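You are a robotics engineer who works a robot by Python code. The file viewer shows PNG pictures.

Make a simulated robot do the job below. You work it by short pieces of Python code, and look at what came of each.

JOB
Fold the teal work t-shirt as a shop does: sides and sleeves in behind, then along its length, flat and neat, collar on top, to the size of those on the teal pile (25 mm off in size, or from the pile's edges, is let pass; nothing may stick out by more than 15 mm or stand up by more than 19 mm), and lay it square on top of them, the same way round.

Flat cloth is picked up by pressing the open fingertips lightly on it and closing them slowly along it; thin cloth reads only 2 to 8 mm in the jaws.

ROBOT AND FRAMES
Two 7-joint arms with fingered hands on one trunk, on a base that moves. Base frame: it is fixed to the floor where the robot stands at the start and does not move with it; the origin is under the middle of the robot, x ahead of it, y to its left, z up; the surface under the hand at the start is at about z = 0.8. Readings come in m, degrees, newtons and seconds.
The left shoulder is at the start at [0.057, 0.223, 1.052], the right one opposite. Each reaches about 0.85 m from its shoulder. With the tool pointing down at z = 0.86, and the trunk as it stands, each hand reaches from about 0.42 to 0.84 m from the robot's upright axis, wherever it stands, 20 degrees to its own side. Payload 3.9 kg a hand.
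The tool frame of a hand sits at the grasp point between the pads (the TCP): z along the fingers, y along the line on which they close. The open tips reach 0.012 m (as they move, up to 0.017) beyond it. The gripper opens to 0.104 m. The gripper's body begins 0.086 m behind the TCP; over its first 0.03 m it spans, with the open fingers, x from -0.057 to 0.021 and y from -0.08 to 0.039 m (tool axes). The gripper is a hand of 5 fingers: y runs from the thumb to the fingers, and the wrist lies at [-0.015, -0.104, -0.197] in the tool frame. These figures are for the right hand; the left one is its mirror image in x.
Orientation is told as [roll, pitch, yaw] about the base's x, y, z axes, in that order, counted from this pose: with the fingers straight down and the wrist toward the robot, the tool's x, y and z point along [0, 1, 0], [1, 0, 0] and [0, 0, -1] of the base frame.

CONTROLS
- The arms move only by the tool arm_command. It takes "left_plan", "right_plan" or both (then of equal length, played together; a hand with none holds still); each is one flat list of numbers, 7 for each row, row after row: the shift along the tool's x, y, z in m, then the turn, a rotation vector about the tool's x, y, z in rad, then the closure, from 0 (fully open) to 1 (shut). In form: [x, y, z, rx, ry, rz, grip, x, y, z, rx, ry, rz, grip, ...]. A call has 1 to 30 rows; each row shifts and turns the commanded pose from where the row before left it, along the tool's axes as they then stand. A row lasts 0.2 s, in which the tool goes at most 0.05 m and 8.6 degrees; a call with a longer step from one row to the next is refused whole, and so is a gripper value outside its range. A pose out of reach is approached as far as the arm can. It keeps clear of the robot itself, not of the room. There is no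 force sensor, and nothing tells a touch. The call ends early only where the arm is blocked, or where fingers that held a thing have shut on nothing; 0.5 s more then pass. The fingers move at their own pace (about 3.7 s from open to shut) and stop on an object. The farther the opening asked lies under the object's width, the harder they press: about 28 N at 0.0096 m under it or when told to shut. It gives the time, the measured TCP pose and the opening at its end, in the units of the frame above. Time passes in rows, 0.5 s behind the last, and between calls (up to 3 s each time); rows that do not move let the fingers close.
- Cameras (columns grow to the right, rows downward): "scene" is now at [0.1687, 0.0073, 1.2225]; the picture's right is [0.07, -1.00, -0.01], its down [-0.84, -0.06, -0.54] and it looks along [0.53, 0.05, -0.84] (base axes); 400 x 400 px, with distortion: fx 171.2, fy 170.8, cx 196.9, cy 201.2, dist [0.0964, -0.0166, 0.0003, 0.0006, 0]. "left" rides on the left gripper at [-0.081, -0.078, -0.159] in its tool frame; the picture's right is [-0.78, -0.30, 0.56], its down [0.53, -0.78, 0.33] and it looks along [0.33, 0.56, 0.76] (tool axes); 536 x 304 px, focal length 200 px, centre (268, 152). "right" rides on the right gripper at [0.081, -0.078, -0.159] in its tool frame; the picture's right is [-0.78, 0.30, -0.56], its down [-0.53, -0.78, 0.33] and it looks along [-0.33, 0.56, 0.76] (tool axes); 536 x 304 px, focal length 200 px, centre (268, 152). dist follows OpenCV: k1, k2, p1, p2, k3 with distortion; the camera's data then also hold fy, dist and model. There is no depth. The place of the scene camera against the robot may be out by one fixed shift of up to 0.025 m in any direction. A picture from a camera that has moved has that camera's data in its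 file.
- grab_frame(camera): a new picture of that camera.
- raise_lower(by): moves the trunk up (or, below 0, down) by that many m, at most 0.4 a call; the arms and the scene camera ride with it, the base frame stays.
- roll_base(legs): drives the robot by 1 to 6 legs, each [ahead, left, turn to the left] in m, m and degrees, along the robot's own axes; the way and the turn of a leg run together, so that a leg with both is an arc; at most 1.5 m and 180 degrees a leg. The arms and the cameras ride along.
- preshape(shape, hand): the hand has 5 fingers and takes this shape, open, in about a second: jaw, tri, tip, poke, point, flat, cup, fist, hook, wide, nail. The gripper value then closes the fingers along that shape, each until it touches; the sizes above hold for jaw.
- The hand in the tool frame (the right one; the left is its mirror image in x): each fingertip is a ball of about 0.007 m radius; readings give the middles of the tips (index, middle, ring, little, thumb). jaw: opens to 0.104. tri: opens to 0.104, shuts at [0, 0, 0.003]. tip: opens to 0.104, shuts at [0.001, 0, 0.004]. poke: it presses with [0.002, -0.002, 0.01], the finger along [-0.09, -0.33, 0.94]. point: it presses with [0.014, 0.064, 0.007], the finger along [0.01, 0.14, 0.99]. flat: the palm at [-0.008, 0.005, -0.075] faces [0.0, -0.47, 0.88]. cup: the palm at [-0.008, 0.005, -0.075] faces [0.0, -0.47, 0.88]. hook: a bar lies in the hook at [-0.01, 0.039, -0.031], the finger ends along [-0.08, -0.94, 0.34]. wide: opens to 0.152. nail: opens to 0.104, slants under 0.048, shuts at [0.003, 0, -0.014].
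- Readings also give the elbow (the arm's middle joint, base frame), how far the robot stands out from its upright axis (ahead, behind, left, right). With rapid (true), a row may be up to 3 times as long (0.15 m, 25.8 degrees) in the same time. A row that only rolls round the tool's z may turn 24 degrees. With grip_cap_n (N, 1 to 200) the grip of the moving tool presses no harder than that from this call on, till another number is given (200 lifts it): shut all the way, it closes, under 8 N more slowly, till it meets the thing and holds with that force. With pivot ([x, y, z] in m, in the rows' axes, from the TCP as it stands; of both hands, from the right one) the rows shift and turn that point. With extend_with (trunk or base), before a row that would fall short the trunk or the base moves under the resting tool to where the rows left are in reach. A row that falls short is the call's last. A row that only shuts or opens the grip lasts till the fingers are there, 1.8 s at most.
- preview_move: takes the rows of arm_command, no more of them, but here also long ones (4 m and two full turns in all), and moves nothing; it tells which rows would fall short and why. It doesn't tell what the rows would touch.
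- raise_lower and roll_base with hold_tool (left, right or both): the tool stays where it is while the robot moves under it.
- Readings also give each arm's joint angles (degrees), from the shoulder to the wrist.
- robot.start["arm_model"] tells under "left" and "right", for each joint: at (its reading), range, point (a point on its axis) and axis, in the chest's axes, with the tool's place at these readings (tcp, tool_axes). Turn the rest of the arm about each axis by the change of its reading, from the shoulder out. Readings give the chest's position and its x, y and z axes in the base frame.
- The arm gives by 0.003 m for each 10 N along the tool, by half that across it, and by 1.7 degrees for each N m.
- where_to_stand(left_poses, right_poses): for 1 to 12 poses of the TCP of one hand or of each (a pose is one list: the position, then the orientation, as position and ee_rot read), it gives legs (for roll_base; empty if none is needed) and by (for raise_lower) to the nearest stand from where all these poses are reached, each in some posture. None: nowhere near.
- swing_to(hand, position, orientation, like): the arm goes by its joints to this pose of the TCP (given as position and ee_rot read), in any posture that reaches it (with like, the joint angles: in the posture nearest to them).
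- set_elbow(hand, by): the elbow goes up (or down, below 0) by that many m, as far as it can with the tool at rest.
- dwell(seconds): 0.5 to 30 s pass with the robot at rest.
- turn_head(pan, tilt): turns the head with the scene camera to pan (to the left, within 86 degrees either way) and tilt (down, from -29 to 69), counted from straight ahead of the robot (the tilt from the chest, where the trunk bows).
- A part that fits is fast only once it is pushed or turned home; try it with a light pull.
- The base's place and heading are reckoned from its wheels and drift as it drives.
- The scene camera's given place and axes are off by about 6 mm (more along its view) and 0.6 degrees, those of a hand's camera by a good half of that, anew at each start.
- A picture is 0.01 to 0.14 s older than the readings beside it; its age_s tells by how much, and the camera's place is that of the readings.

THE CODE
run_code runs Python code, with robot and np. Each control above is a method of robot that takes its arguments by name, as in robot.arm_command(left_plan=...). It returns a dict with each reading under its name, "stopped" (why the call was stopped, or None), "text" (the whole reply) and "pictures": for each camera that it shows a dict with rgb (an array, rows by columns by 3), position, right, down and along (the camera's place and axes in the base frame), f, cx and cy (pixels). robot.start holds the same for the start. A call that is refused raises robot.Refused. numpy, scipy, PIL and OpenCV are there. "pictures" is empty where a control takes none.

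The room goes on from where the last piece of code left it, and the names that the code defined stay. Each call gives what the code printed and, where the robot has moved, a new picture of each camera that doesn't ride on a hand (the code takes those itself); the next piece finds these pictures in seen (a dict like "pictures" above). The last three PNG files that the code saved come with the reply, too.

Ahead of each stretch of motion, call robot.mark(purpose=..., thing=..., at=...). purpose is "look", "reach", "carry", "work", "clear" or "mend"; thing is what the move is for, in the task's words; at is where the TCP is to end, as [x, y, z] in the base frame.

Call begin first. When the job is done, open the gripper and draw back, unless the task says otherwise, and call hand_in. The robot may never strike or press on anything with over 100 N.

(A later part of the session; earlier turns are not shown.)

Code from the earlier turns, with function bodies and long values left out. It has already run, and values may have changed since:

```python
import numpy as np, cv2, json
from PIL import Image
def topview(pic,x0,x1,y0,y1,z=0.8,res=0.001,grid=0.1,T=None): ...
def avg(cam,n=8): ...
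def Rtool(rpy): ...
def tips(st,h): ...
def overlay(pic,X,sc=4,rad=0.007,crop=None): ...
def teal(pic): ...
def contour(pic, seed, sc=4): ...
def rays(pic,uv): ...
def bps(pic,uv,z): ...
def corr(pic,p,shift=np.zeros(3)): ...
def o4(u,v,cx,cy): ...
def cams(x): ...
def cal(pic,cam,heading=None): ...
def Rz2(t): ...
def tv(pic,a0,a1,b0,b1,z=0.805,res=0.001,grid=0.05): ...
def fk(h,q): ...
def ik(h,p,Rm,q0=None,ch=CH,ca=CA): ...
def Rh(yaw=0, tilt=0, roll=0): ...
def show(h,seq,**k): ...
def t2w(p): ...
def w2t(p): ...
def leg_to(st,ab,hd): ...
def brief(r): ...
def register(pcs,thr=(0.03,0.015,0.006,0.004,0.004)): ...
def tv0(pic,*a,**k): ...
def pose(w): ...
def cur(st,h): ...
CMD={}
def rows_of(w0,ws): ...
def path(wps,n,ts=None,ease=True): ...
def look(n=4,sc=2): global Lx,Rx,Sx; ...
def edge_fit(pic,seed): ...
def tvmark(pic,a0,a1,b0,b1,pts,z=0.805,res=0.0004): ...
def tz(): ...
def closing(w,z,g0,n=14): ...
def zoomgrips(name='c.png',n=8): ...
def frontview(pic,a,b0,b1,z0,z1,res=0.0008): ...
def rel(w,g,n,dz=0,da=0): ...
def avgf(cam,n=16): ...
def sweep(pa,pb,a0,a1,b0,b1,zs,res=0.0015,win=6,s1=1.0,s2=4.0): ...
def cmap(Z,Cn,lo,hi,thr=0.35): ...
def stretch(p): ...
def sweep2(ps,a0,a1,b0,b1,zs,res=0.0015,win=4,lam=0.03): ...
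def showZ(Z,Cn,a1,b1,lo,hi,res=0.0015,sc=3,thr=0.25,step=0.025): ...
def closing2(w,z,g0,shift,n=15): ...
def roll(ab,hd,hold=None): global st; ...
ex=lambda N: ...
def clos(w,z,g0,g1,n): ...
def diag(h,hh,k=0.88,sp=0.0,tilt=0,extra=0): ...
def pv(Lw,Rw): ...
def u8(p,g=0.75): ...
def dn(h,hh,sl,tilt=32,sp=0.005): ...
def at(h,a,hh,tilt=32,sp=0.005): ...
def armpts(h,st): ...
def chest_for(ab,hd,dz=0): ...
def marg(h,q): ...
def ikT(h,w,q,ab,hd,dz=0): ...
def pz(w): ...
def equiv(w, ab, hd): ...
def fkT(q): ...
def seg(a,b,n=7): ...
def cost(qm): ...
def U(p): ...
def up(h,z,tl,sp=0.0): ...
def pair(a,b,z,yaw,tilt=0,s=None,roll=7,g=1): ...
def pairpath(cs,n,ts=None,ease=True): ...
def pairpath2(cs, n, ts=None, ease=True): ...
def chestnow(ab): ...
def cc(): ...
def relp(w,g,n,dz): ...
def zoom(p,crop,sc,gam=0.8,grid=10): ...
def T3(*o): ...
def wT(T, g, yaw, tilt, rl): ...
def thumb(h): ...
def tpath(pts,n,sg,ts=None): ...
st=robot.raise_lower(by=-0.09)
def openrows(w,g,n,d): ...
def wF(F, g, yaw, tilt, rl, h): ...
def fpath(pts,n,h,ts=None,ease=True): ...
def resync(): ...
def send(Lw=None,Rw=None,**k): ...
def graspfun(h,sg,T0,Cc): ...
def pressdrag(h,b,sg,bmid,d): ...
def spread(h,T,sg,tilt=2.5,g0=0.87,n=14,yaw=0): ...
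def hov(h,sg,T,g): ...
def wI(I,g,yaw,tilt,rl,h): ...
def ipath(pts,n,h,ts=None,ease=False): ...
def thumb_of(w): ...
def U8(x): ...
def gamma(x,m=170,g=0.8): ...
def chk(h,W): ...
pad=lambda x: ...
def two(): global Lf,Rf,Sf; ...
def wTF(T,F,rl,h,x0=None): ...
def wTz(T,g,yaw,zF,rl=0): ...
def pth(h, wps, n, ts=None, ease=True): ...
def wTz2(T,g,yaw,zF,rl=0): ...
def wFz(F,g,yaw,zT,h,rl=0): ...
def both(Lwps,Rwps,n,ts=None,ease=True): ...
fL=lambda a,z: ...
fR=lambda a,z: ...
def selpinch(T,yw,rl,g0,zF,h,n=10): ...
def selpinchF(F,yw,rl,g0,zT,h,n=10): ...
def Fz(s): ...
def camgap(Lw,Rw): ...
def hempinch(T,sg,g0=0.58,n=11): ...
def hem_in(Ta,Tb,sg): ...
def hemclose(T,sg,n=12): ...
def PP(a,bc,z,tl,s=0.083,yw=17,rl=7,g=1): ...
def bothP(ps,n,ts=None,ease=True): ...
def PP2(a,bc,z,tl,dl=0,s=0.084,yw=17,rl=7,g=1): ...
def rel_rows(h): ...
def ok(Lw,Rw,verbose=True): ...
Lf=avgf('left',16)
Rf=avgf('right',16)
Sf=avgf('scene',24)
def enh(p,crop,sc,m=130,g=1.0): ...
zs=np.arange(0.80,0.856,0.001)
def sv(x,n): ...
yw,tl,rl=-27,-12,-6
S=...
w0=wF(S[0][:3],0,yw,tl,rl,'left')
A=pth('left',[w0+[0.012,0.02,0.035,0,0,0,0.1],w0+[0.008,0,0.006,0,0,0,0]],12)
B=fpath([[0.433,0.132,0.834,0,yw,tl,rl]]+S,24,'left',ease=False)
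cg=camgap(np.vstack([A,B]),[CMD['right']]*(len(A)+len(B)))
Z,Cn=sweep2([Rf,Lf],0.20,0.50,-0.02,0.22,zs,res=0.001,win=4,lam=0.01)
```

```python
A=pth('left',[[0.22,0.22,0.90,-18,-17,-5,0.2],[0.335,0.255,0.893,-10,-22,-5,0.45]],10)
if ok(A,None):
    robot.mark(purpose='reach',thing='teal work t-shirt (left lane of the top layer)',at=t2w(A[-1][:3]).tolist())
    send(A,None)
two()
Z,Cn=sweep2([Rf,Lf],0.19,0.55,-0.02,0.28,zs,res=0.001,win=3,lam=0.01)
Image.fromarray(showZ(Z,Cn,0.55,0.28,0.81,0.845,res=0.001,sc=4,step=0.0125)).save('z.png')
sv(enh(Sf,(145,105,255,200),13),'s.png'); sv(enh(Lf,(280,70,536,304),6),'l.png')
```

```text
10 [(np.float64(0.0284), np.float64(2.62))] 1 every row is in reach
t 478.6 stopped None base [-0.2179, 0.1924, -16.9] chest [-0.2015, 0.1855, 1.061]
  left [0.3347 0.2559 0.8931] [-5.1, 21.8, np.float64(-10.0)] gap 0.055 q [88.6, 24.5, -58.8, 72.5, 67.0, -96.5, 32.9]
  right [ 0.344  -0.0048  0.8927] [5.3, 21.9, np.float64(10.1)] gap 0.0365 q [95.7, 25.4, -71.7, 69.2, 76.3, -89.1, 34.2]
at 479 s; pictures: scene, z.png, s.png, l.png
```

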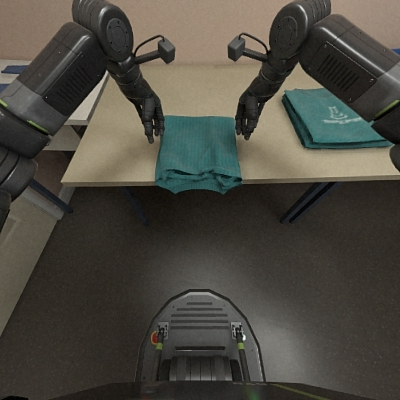

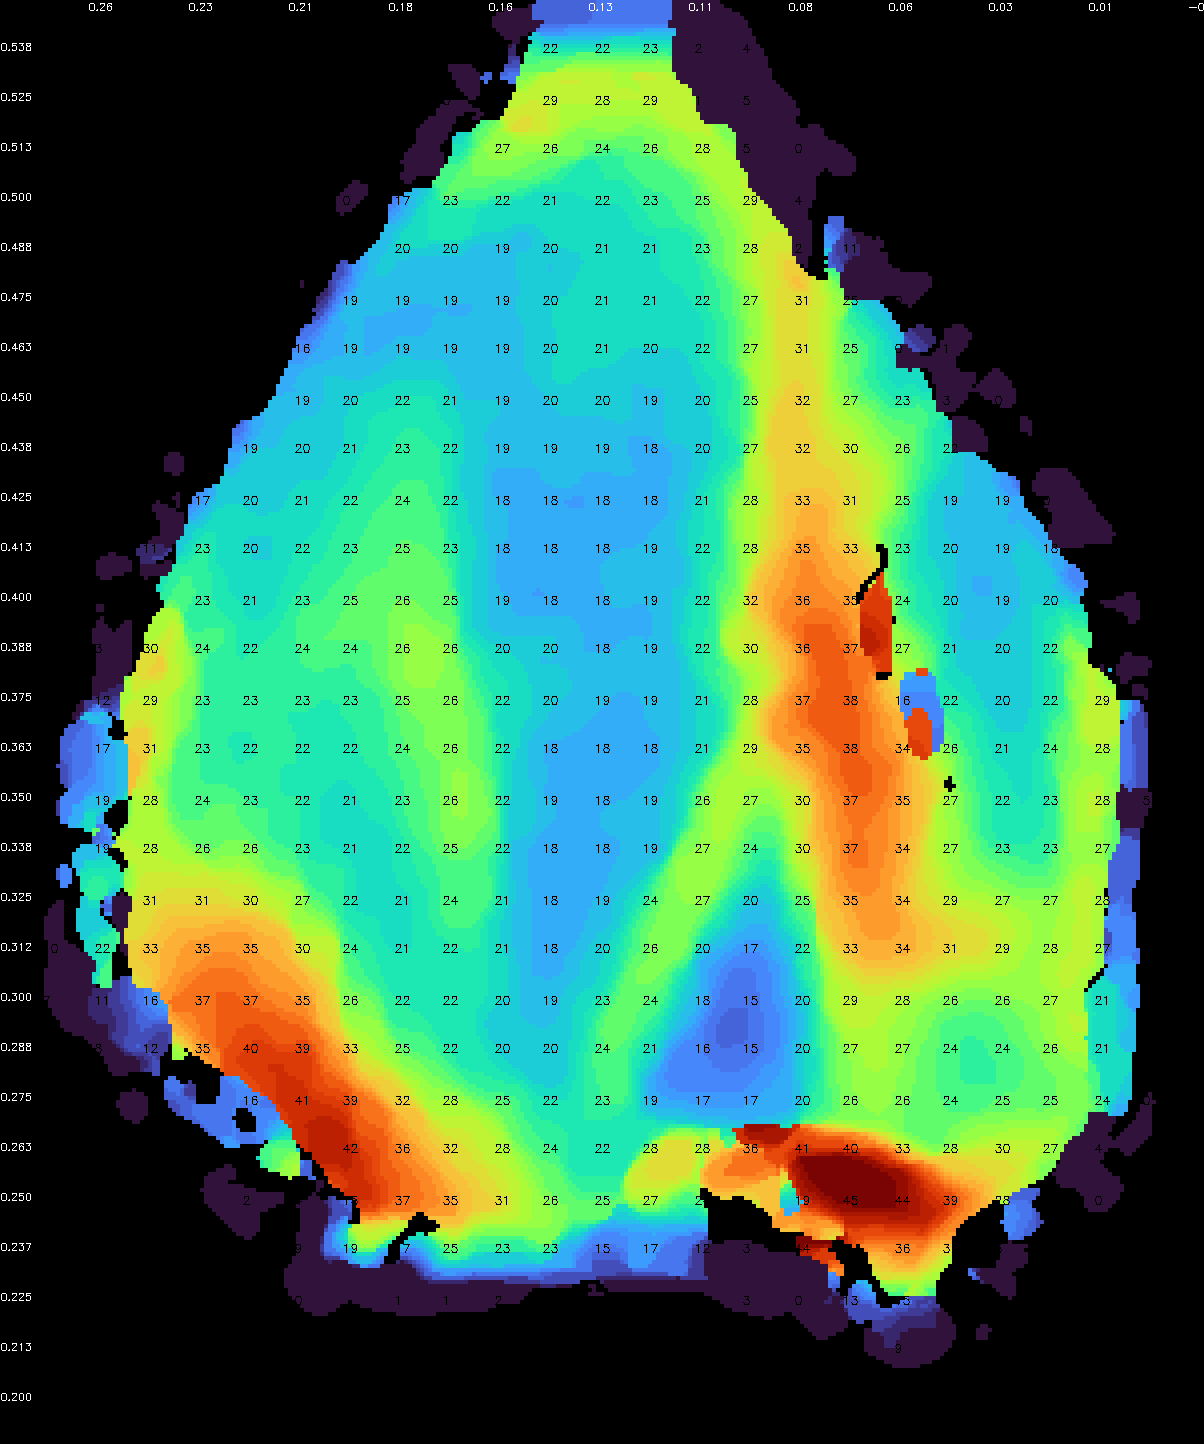

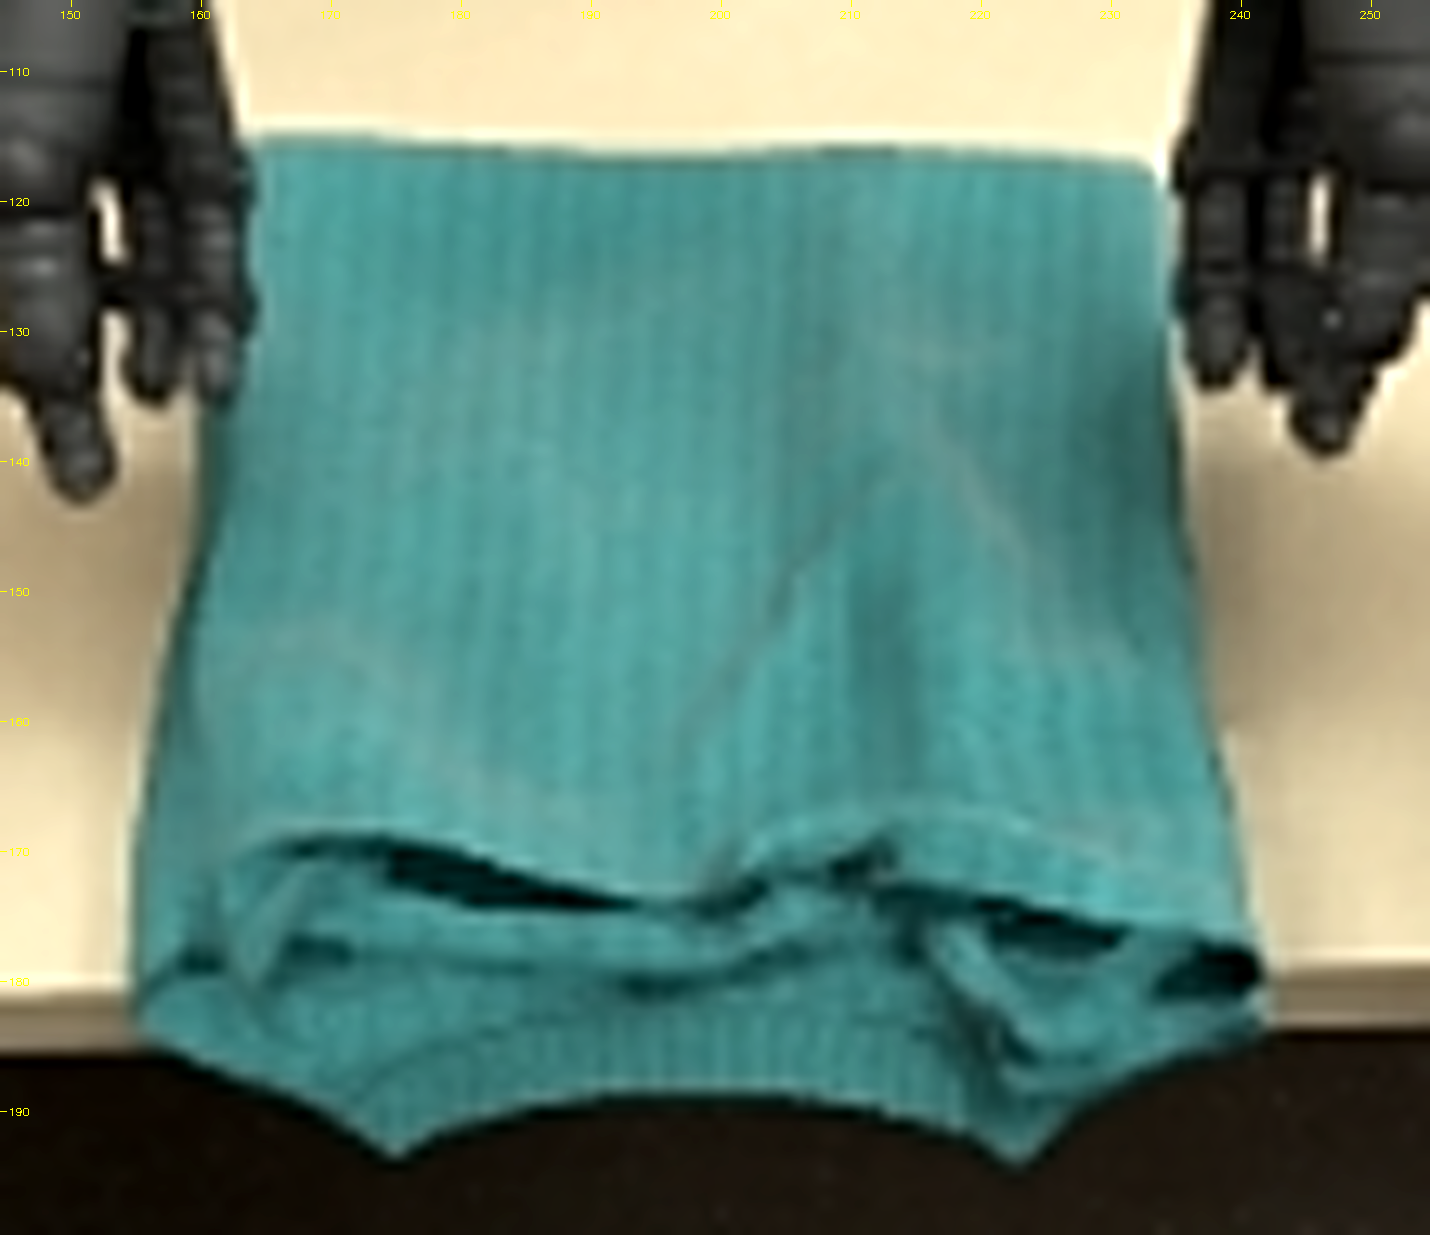

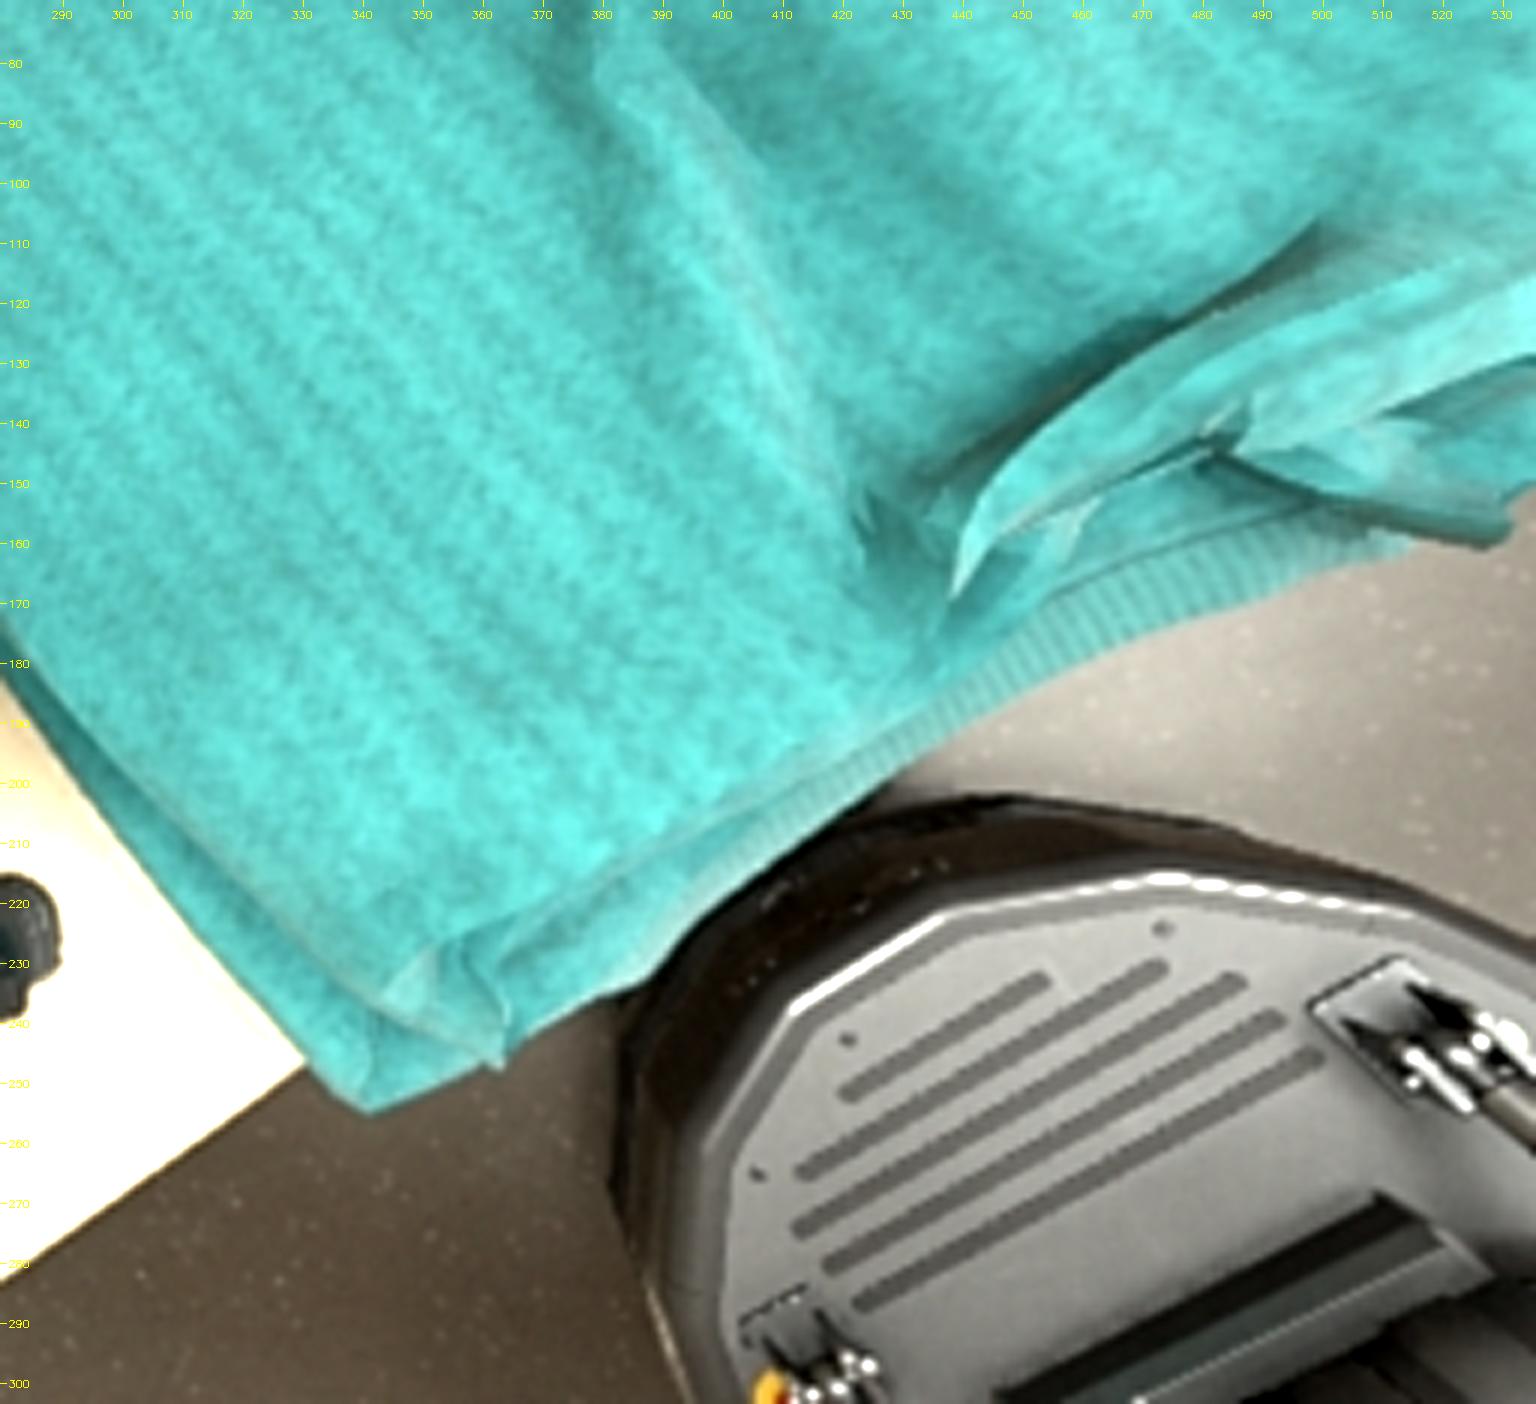

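```python
SL=[[0.345,0.165,0.842,0,-40,-12,-5],[0.325,0.172,0.8325,0,-40,-12,-5],[0.285,0.200,0.8325,0,-42,-12,-5],[0.25,0.232,0.8320,0,-42,-12,-5],[0.215,0.262,0.8310,0,-42,-12,-5],[0.20,0.272,0.85,0,-40,-12,-5]]
SR=[[0.45,0.074,0.848,0,15,-13,4],[0.42,0.072,0.8395,0,15,-13,4],[0.335,0.060,0.8385,0,15,-13,4],[0.28,0.062,0.8320,0,15,-13,4],[0.205,0.058,0.8300,0,15,-13,4],[0.185,0.055,0.85,0,15,-13,4]]
ts_=[0,0.1,0.4,0.62,0.9,1]
BL=fpath(SL,26,'left',ts_,ease=False); BR=fpath(SR,26,'right',ts_,ease=False)
l0=wF(SL[0][:3],0,*SL[0][4:7],'left'); r0=wF(SR[0][:3],0,*SR[0][4:7],'right')
AL,AR=both([l0+[0.01,0.015,0.022,3,-2,0,0.08],l0],[r0+[0,-0.012,0.02,0,-2,0,0.08],r0],12,ts=[0,0.7,1])
print(camgap(AL,AR),camgap(BL,BR)); print(np.round(l0,3),np.round(r0,3))
print(robot.preview_move(left_plan=rows_of(CMD['left'],np.vstack([AL[3::4],BL[1::2]])),right_plan=rows_of(CMD['right'],np.vstack([AR[3::4],BR[1::2]])))['text'][:300])
```

```text
0.12 0.119
[  0.3     0.2     0.858 -40.    -12.     -5.      0.   ] [  0.395   0.062   0.865  15.    -13.      4.      0.   ]
every row is in reach
left fingertips at the last pose, as now bent (base frame): [[0.25, 0.218, 0.855], [0.265, 0.226, 0.853], [0.279, 0.235, 0.856], [0.296, 0.24, 0.866], [0.219, 0.277, 0.869]]
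right fingertips at the last pose, as now bent (base frame): [[0.161, 0.008, 0.857], [0.161, -0.009, 0.8
at 479 s; pictures: scene
```

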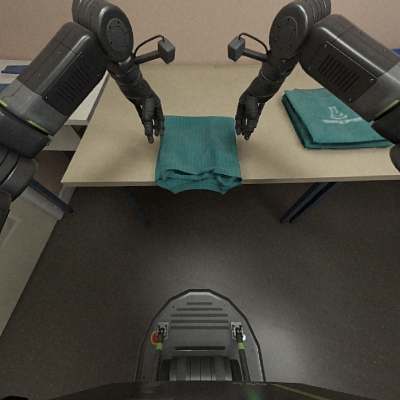

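```python
robot.mark(purpose='work',thing='teal work t-shirt (smooth the hem corners)',at=t2w(BR[-1][:3]).tolist())
if ok(AL,AR):
    send(AL,AR)
    if ok(BL,BR): send(BL,BR)
two()
sv(enh(Sf,(145,105,255,200),13),'s.png'); sv(enh(Lf,(0,0,400,240),4),'l.png'); sv(enh(Rf,(136,0,536,240),4),'r.png')
```

```text
12 [(np.float64(0.0082), np.float64(4.61)), (np.float64(0.0123), np.float64(1.42))] 0.12 every row is in reach
t 482.1 stopped None base [-0.2179, 0.1924, -16.9] chest [-0.2014, 0.1857, 1.0604]
  left [0.2993 0.1999 0.8577] [-5.1, 11.9, np.float64(-40.0)] gap 0.0987 q [81.4, 26.4, -58.9, 85.7, 70.2, -85.0, 13.3]
  right [0.3942 0.0617 0.8653] [3.9, 13.0, np.float64(14.9)] gap 0.0987 q [94.7, 15.1, -74.5, 59.0, 70.3, -76.8, 29.5]
26 [(np.float64(0.0122), np.float64(1.03)), (np.float64(0.0126), np.float64(0.0))] 0.119 every row is in reach
t 488.2 stopped None base [-0.2179, 0.1924, -16.9] chest [-0.2029, 0.1865, 1.0604]
  left [0.1535 0.3076 0.8654] [-4.8, 12.0, np.float64(-39.8)] gap 0.0987 q [71.5, 55.7, -51.1, 122.3, 79.7, -85.9, 21.8]
  right [0.1285 0.0427 0.8669] [3.9, 13.0, np.float64(14.9)] gap 0.0987 q [90.2, 39.6, -74.1, 128.8, 68.6, -91.6, 72.6]
at 488 s; pictures: scene, s.png, l.png, r.png
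```

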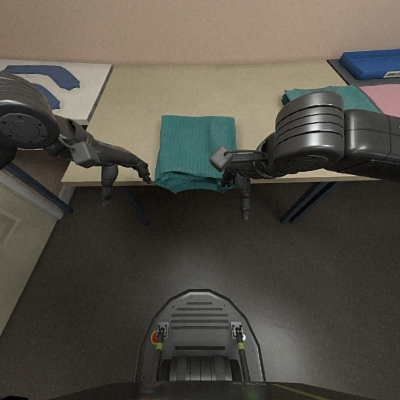

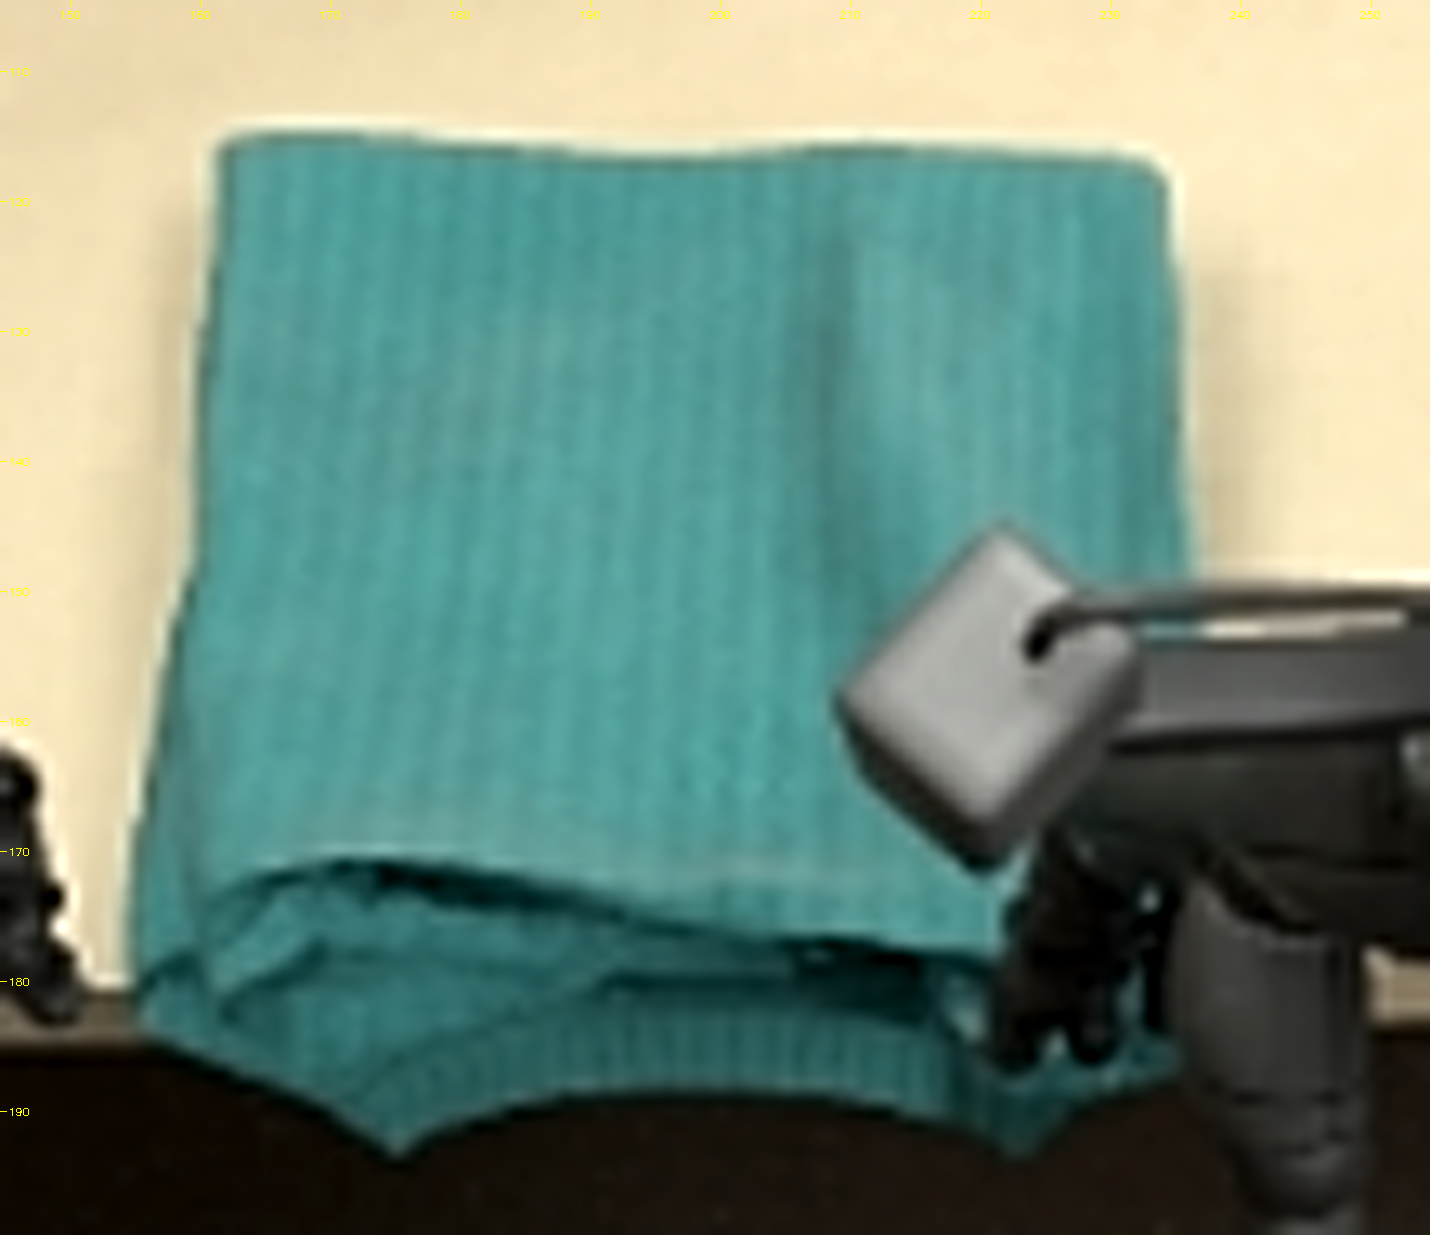

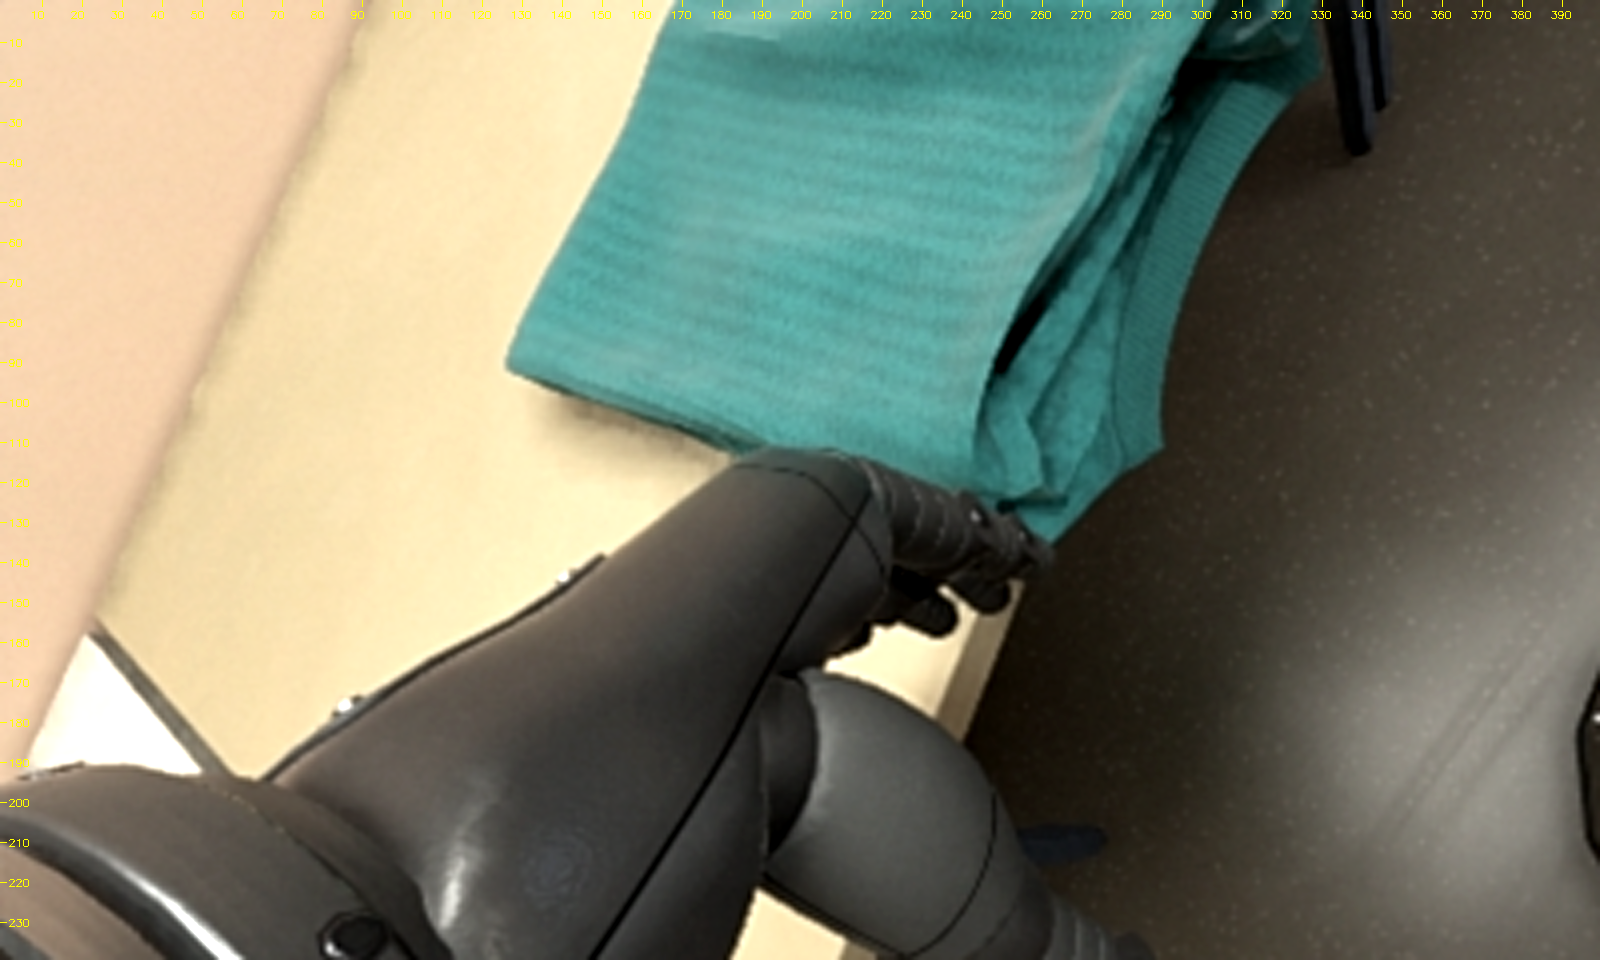

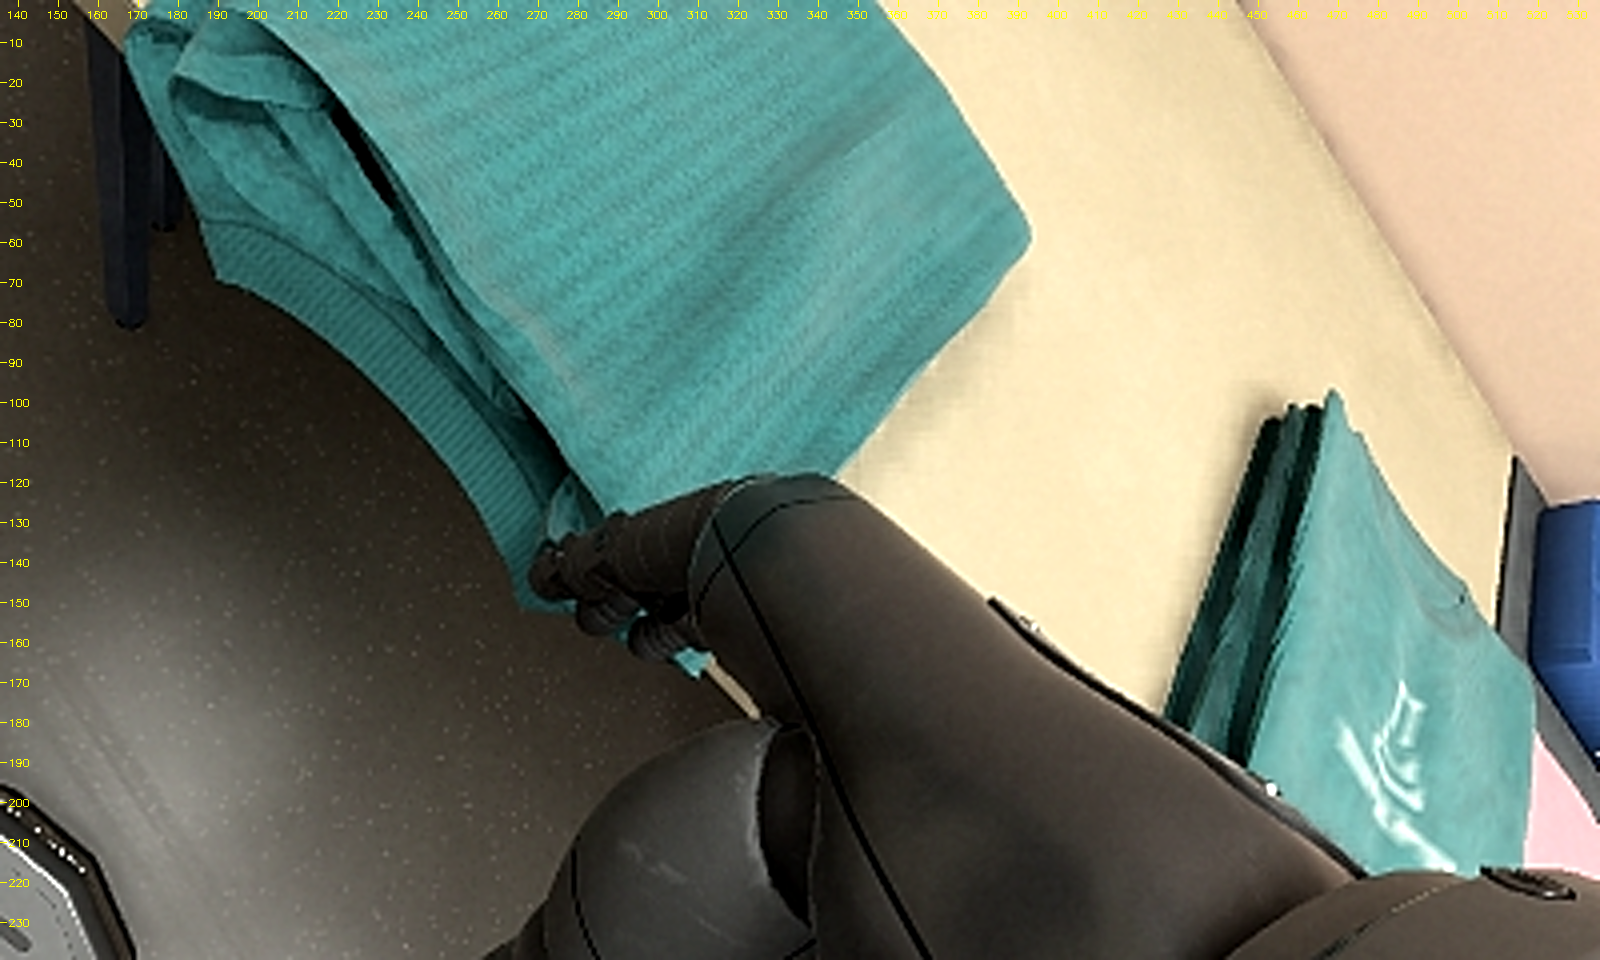

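```python
Z,Cn=sweep2([Rf,Lf],0.18,0.56,-0.02,0.28,np.arange(0.78,0.856,0.001),res=0.001,win=4,lam=0.01)
Image.fromarray(showZ(Z,Cn,0.56,0.28,0.81,0.845,res=0.001,sc=4,step=0.0125)).save('z.png')
print(w2t(Lf['position']),w2t(Rf['position']))
sv(enh(Rf,(150,0,330,180),8),'r.png'); sv(enh(Lf,(200,0,350,150),9),'l.png')
```

```text
[0.07743812 0.28283804 1.04120511] [0.07888475 0.09945106 1.03970053]
at 488 s; pictures: z.png, r.png, l.png
```

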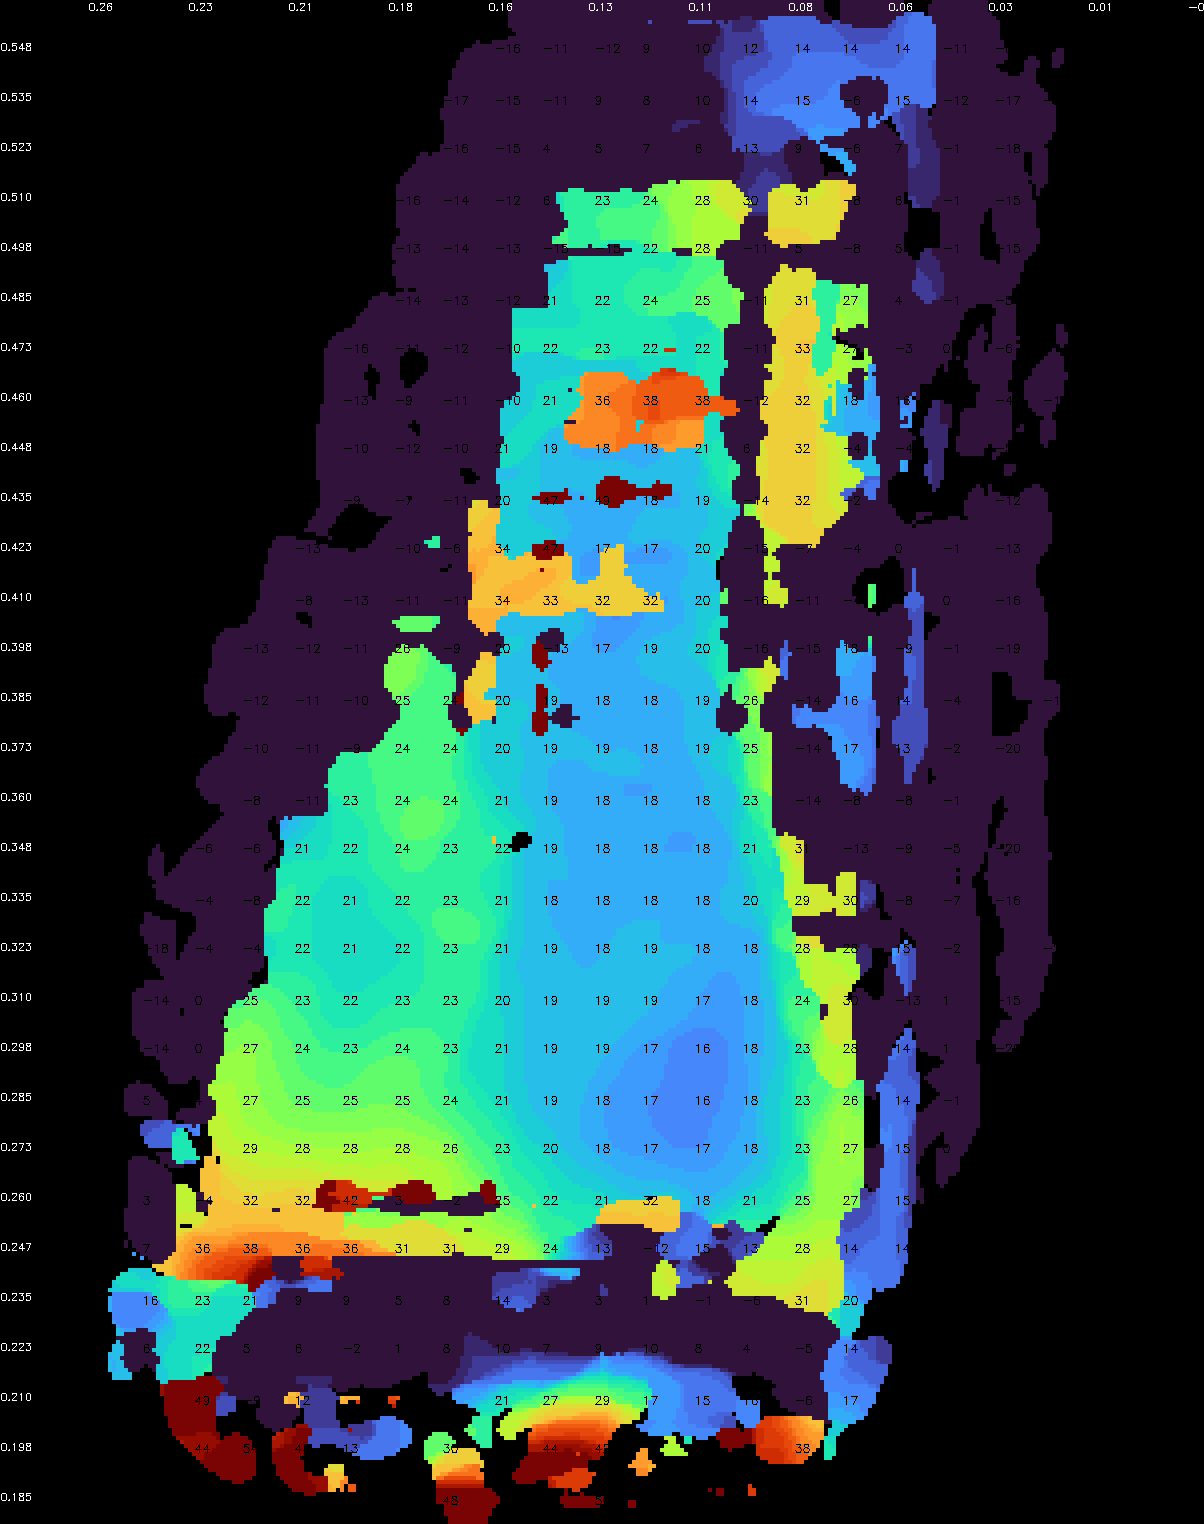

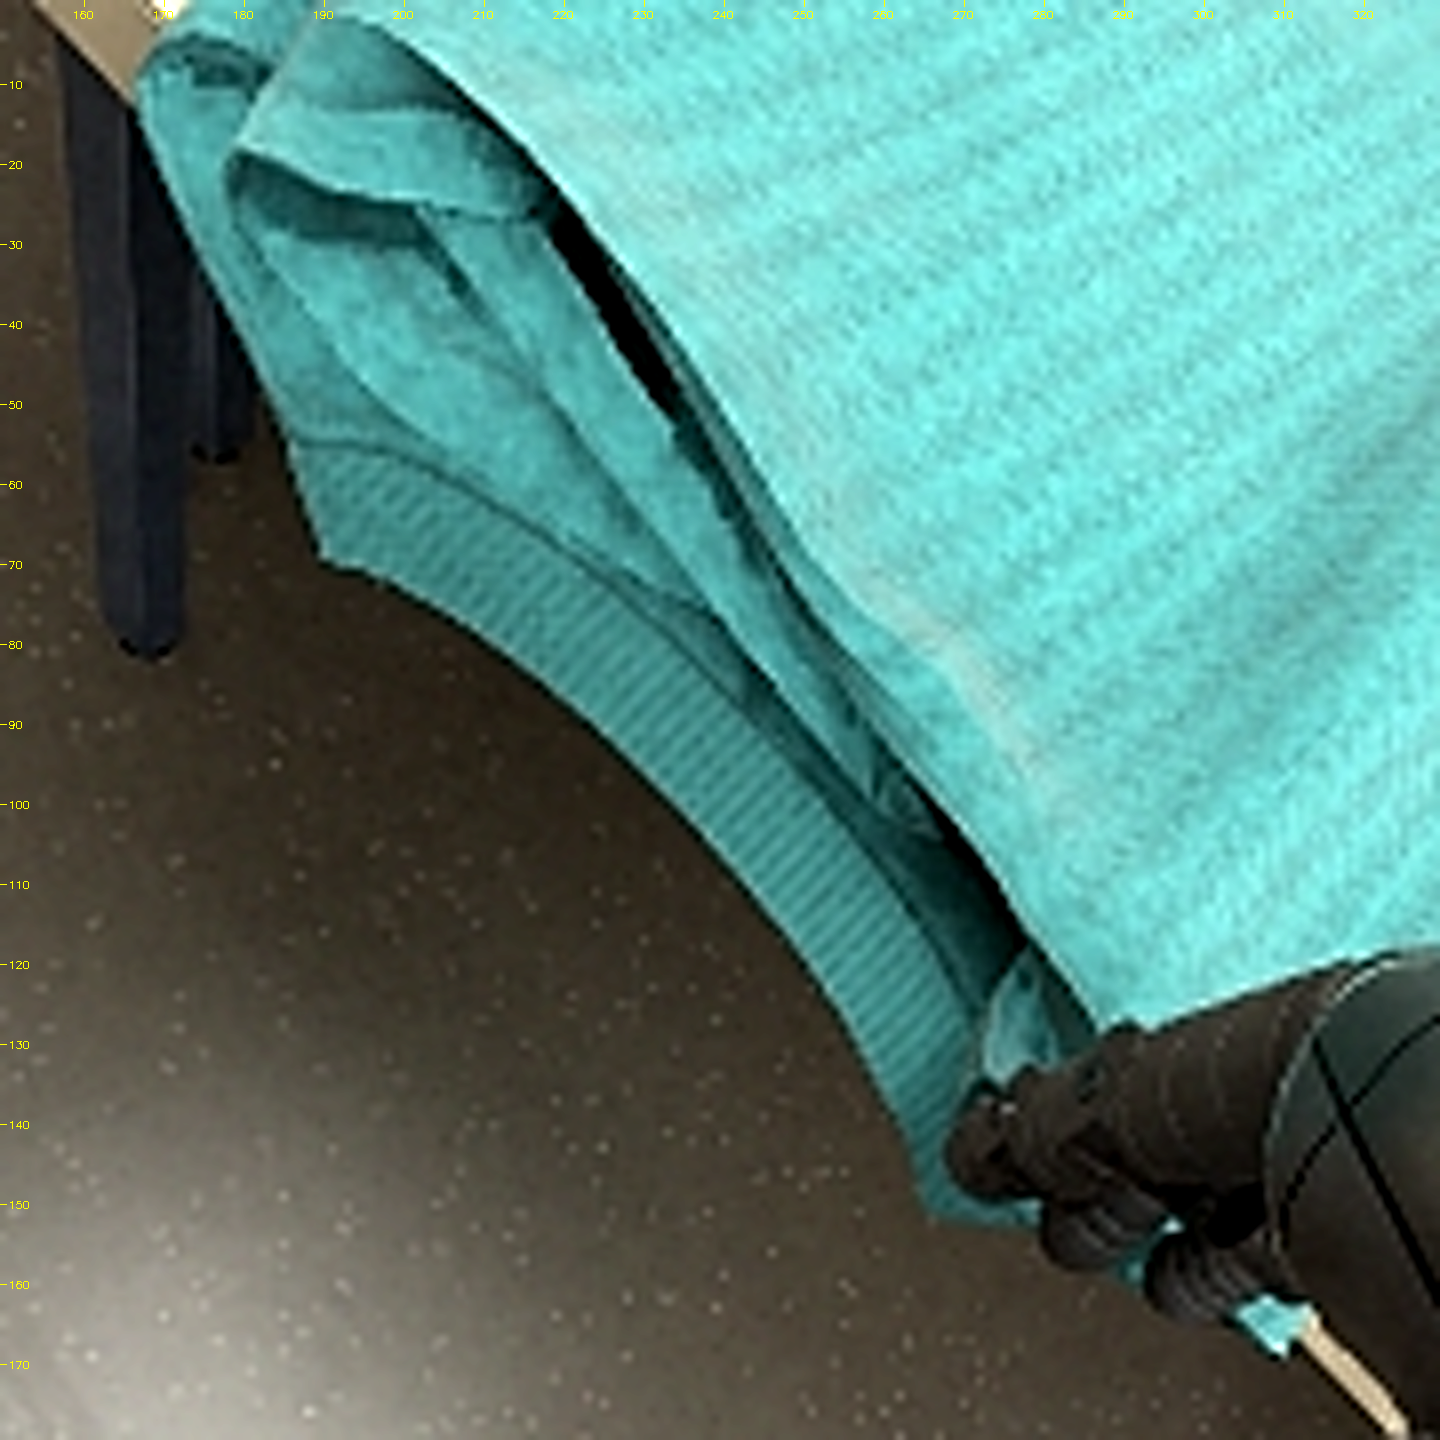

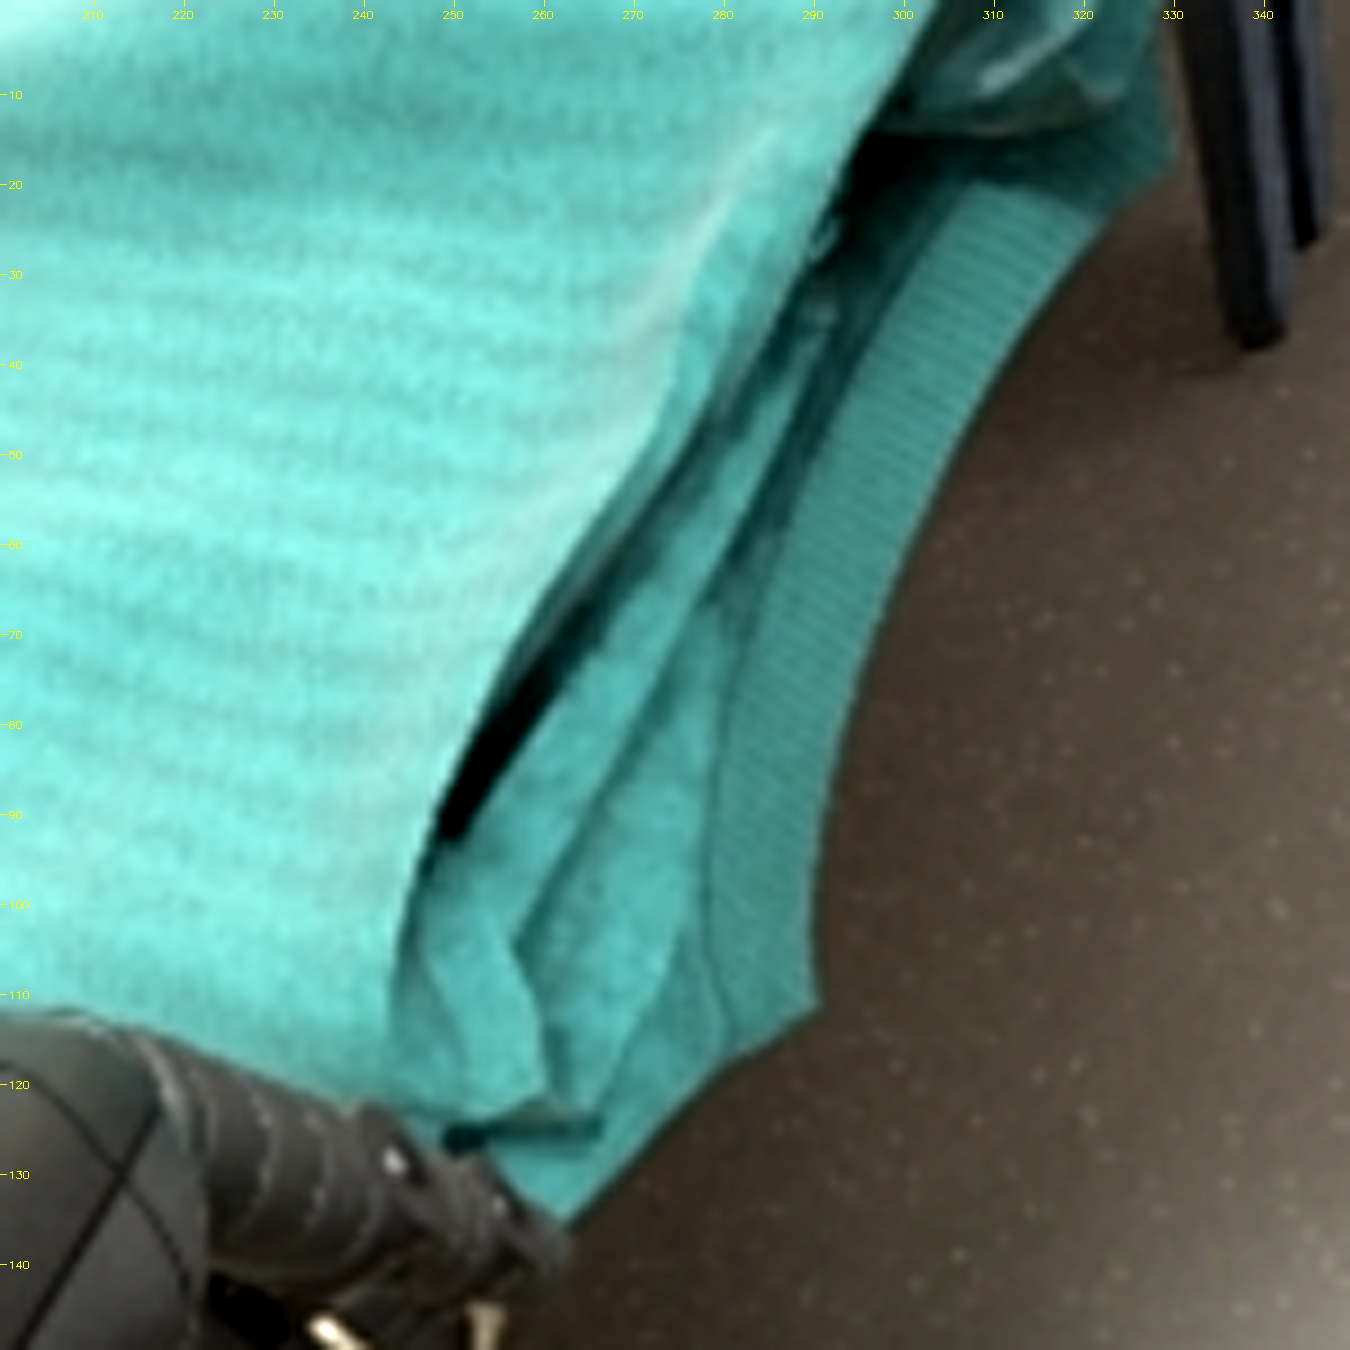

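```python
am=robot.start['arm_model']
for j in am['right'] if isinstance(am['right'],list) else am['right'].items(): print(j)
print([k for k in st.keys()])
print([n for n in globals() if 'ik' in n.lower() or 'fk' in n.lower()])
```

```text
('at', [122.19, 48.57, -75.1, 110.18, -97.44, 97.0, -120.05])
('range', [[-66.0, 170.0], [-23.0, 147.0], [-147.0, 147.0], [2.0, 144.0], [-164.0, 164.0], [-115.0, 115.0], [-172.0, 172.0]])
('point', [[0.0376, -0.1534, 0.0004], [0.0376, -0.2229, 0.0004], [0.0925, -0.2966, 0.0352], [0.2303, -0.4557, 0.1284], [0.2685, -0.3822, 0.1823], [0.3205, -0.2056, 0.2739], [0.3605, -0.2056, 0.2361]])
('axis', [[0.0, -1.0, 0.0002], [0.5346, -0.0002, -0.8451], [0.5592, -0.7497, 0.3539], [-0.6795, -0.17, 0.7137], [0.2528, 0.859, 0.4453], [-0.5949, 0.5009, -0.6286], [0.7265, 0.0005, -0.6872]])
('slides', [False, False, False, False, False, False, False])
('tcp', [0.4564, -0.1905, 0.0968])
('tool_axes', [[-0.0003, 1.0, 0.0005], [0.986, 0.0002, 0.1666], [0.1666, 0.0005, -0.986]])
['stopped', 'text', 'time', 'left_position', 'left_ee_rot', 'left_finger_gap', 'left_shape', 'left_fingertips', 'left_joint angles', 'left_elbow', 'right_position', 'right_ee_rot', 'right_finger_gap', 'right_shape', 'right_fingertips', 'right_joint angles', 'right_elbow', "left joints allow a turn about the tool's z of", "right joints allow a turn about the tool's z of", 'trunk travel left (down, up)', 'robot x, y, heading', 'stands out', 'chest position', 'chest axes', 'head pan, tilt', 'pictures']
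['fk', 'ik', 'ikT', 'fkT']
at 488 s; pictures: none, as the robot has not moved
```

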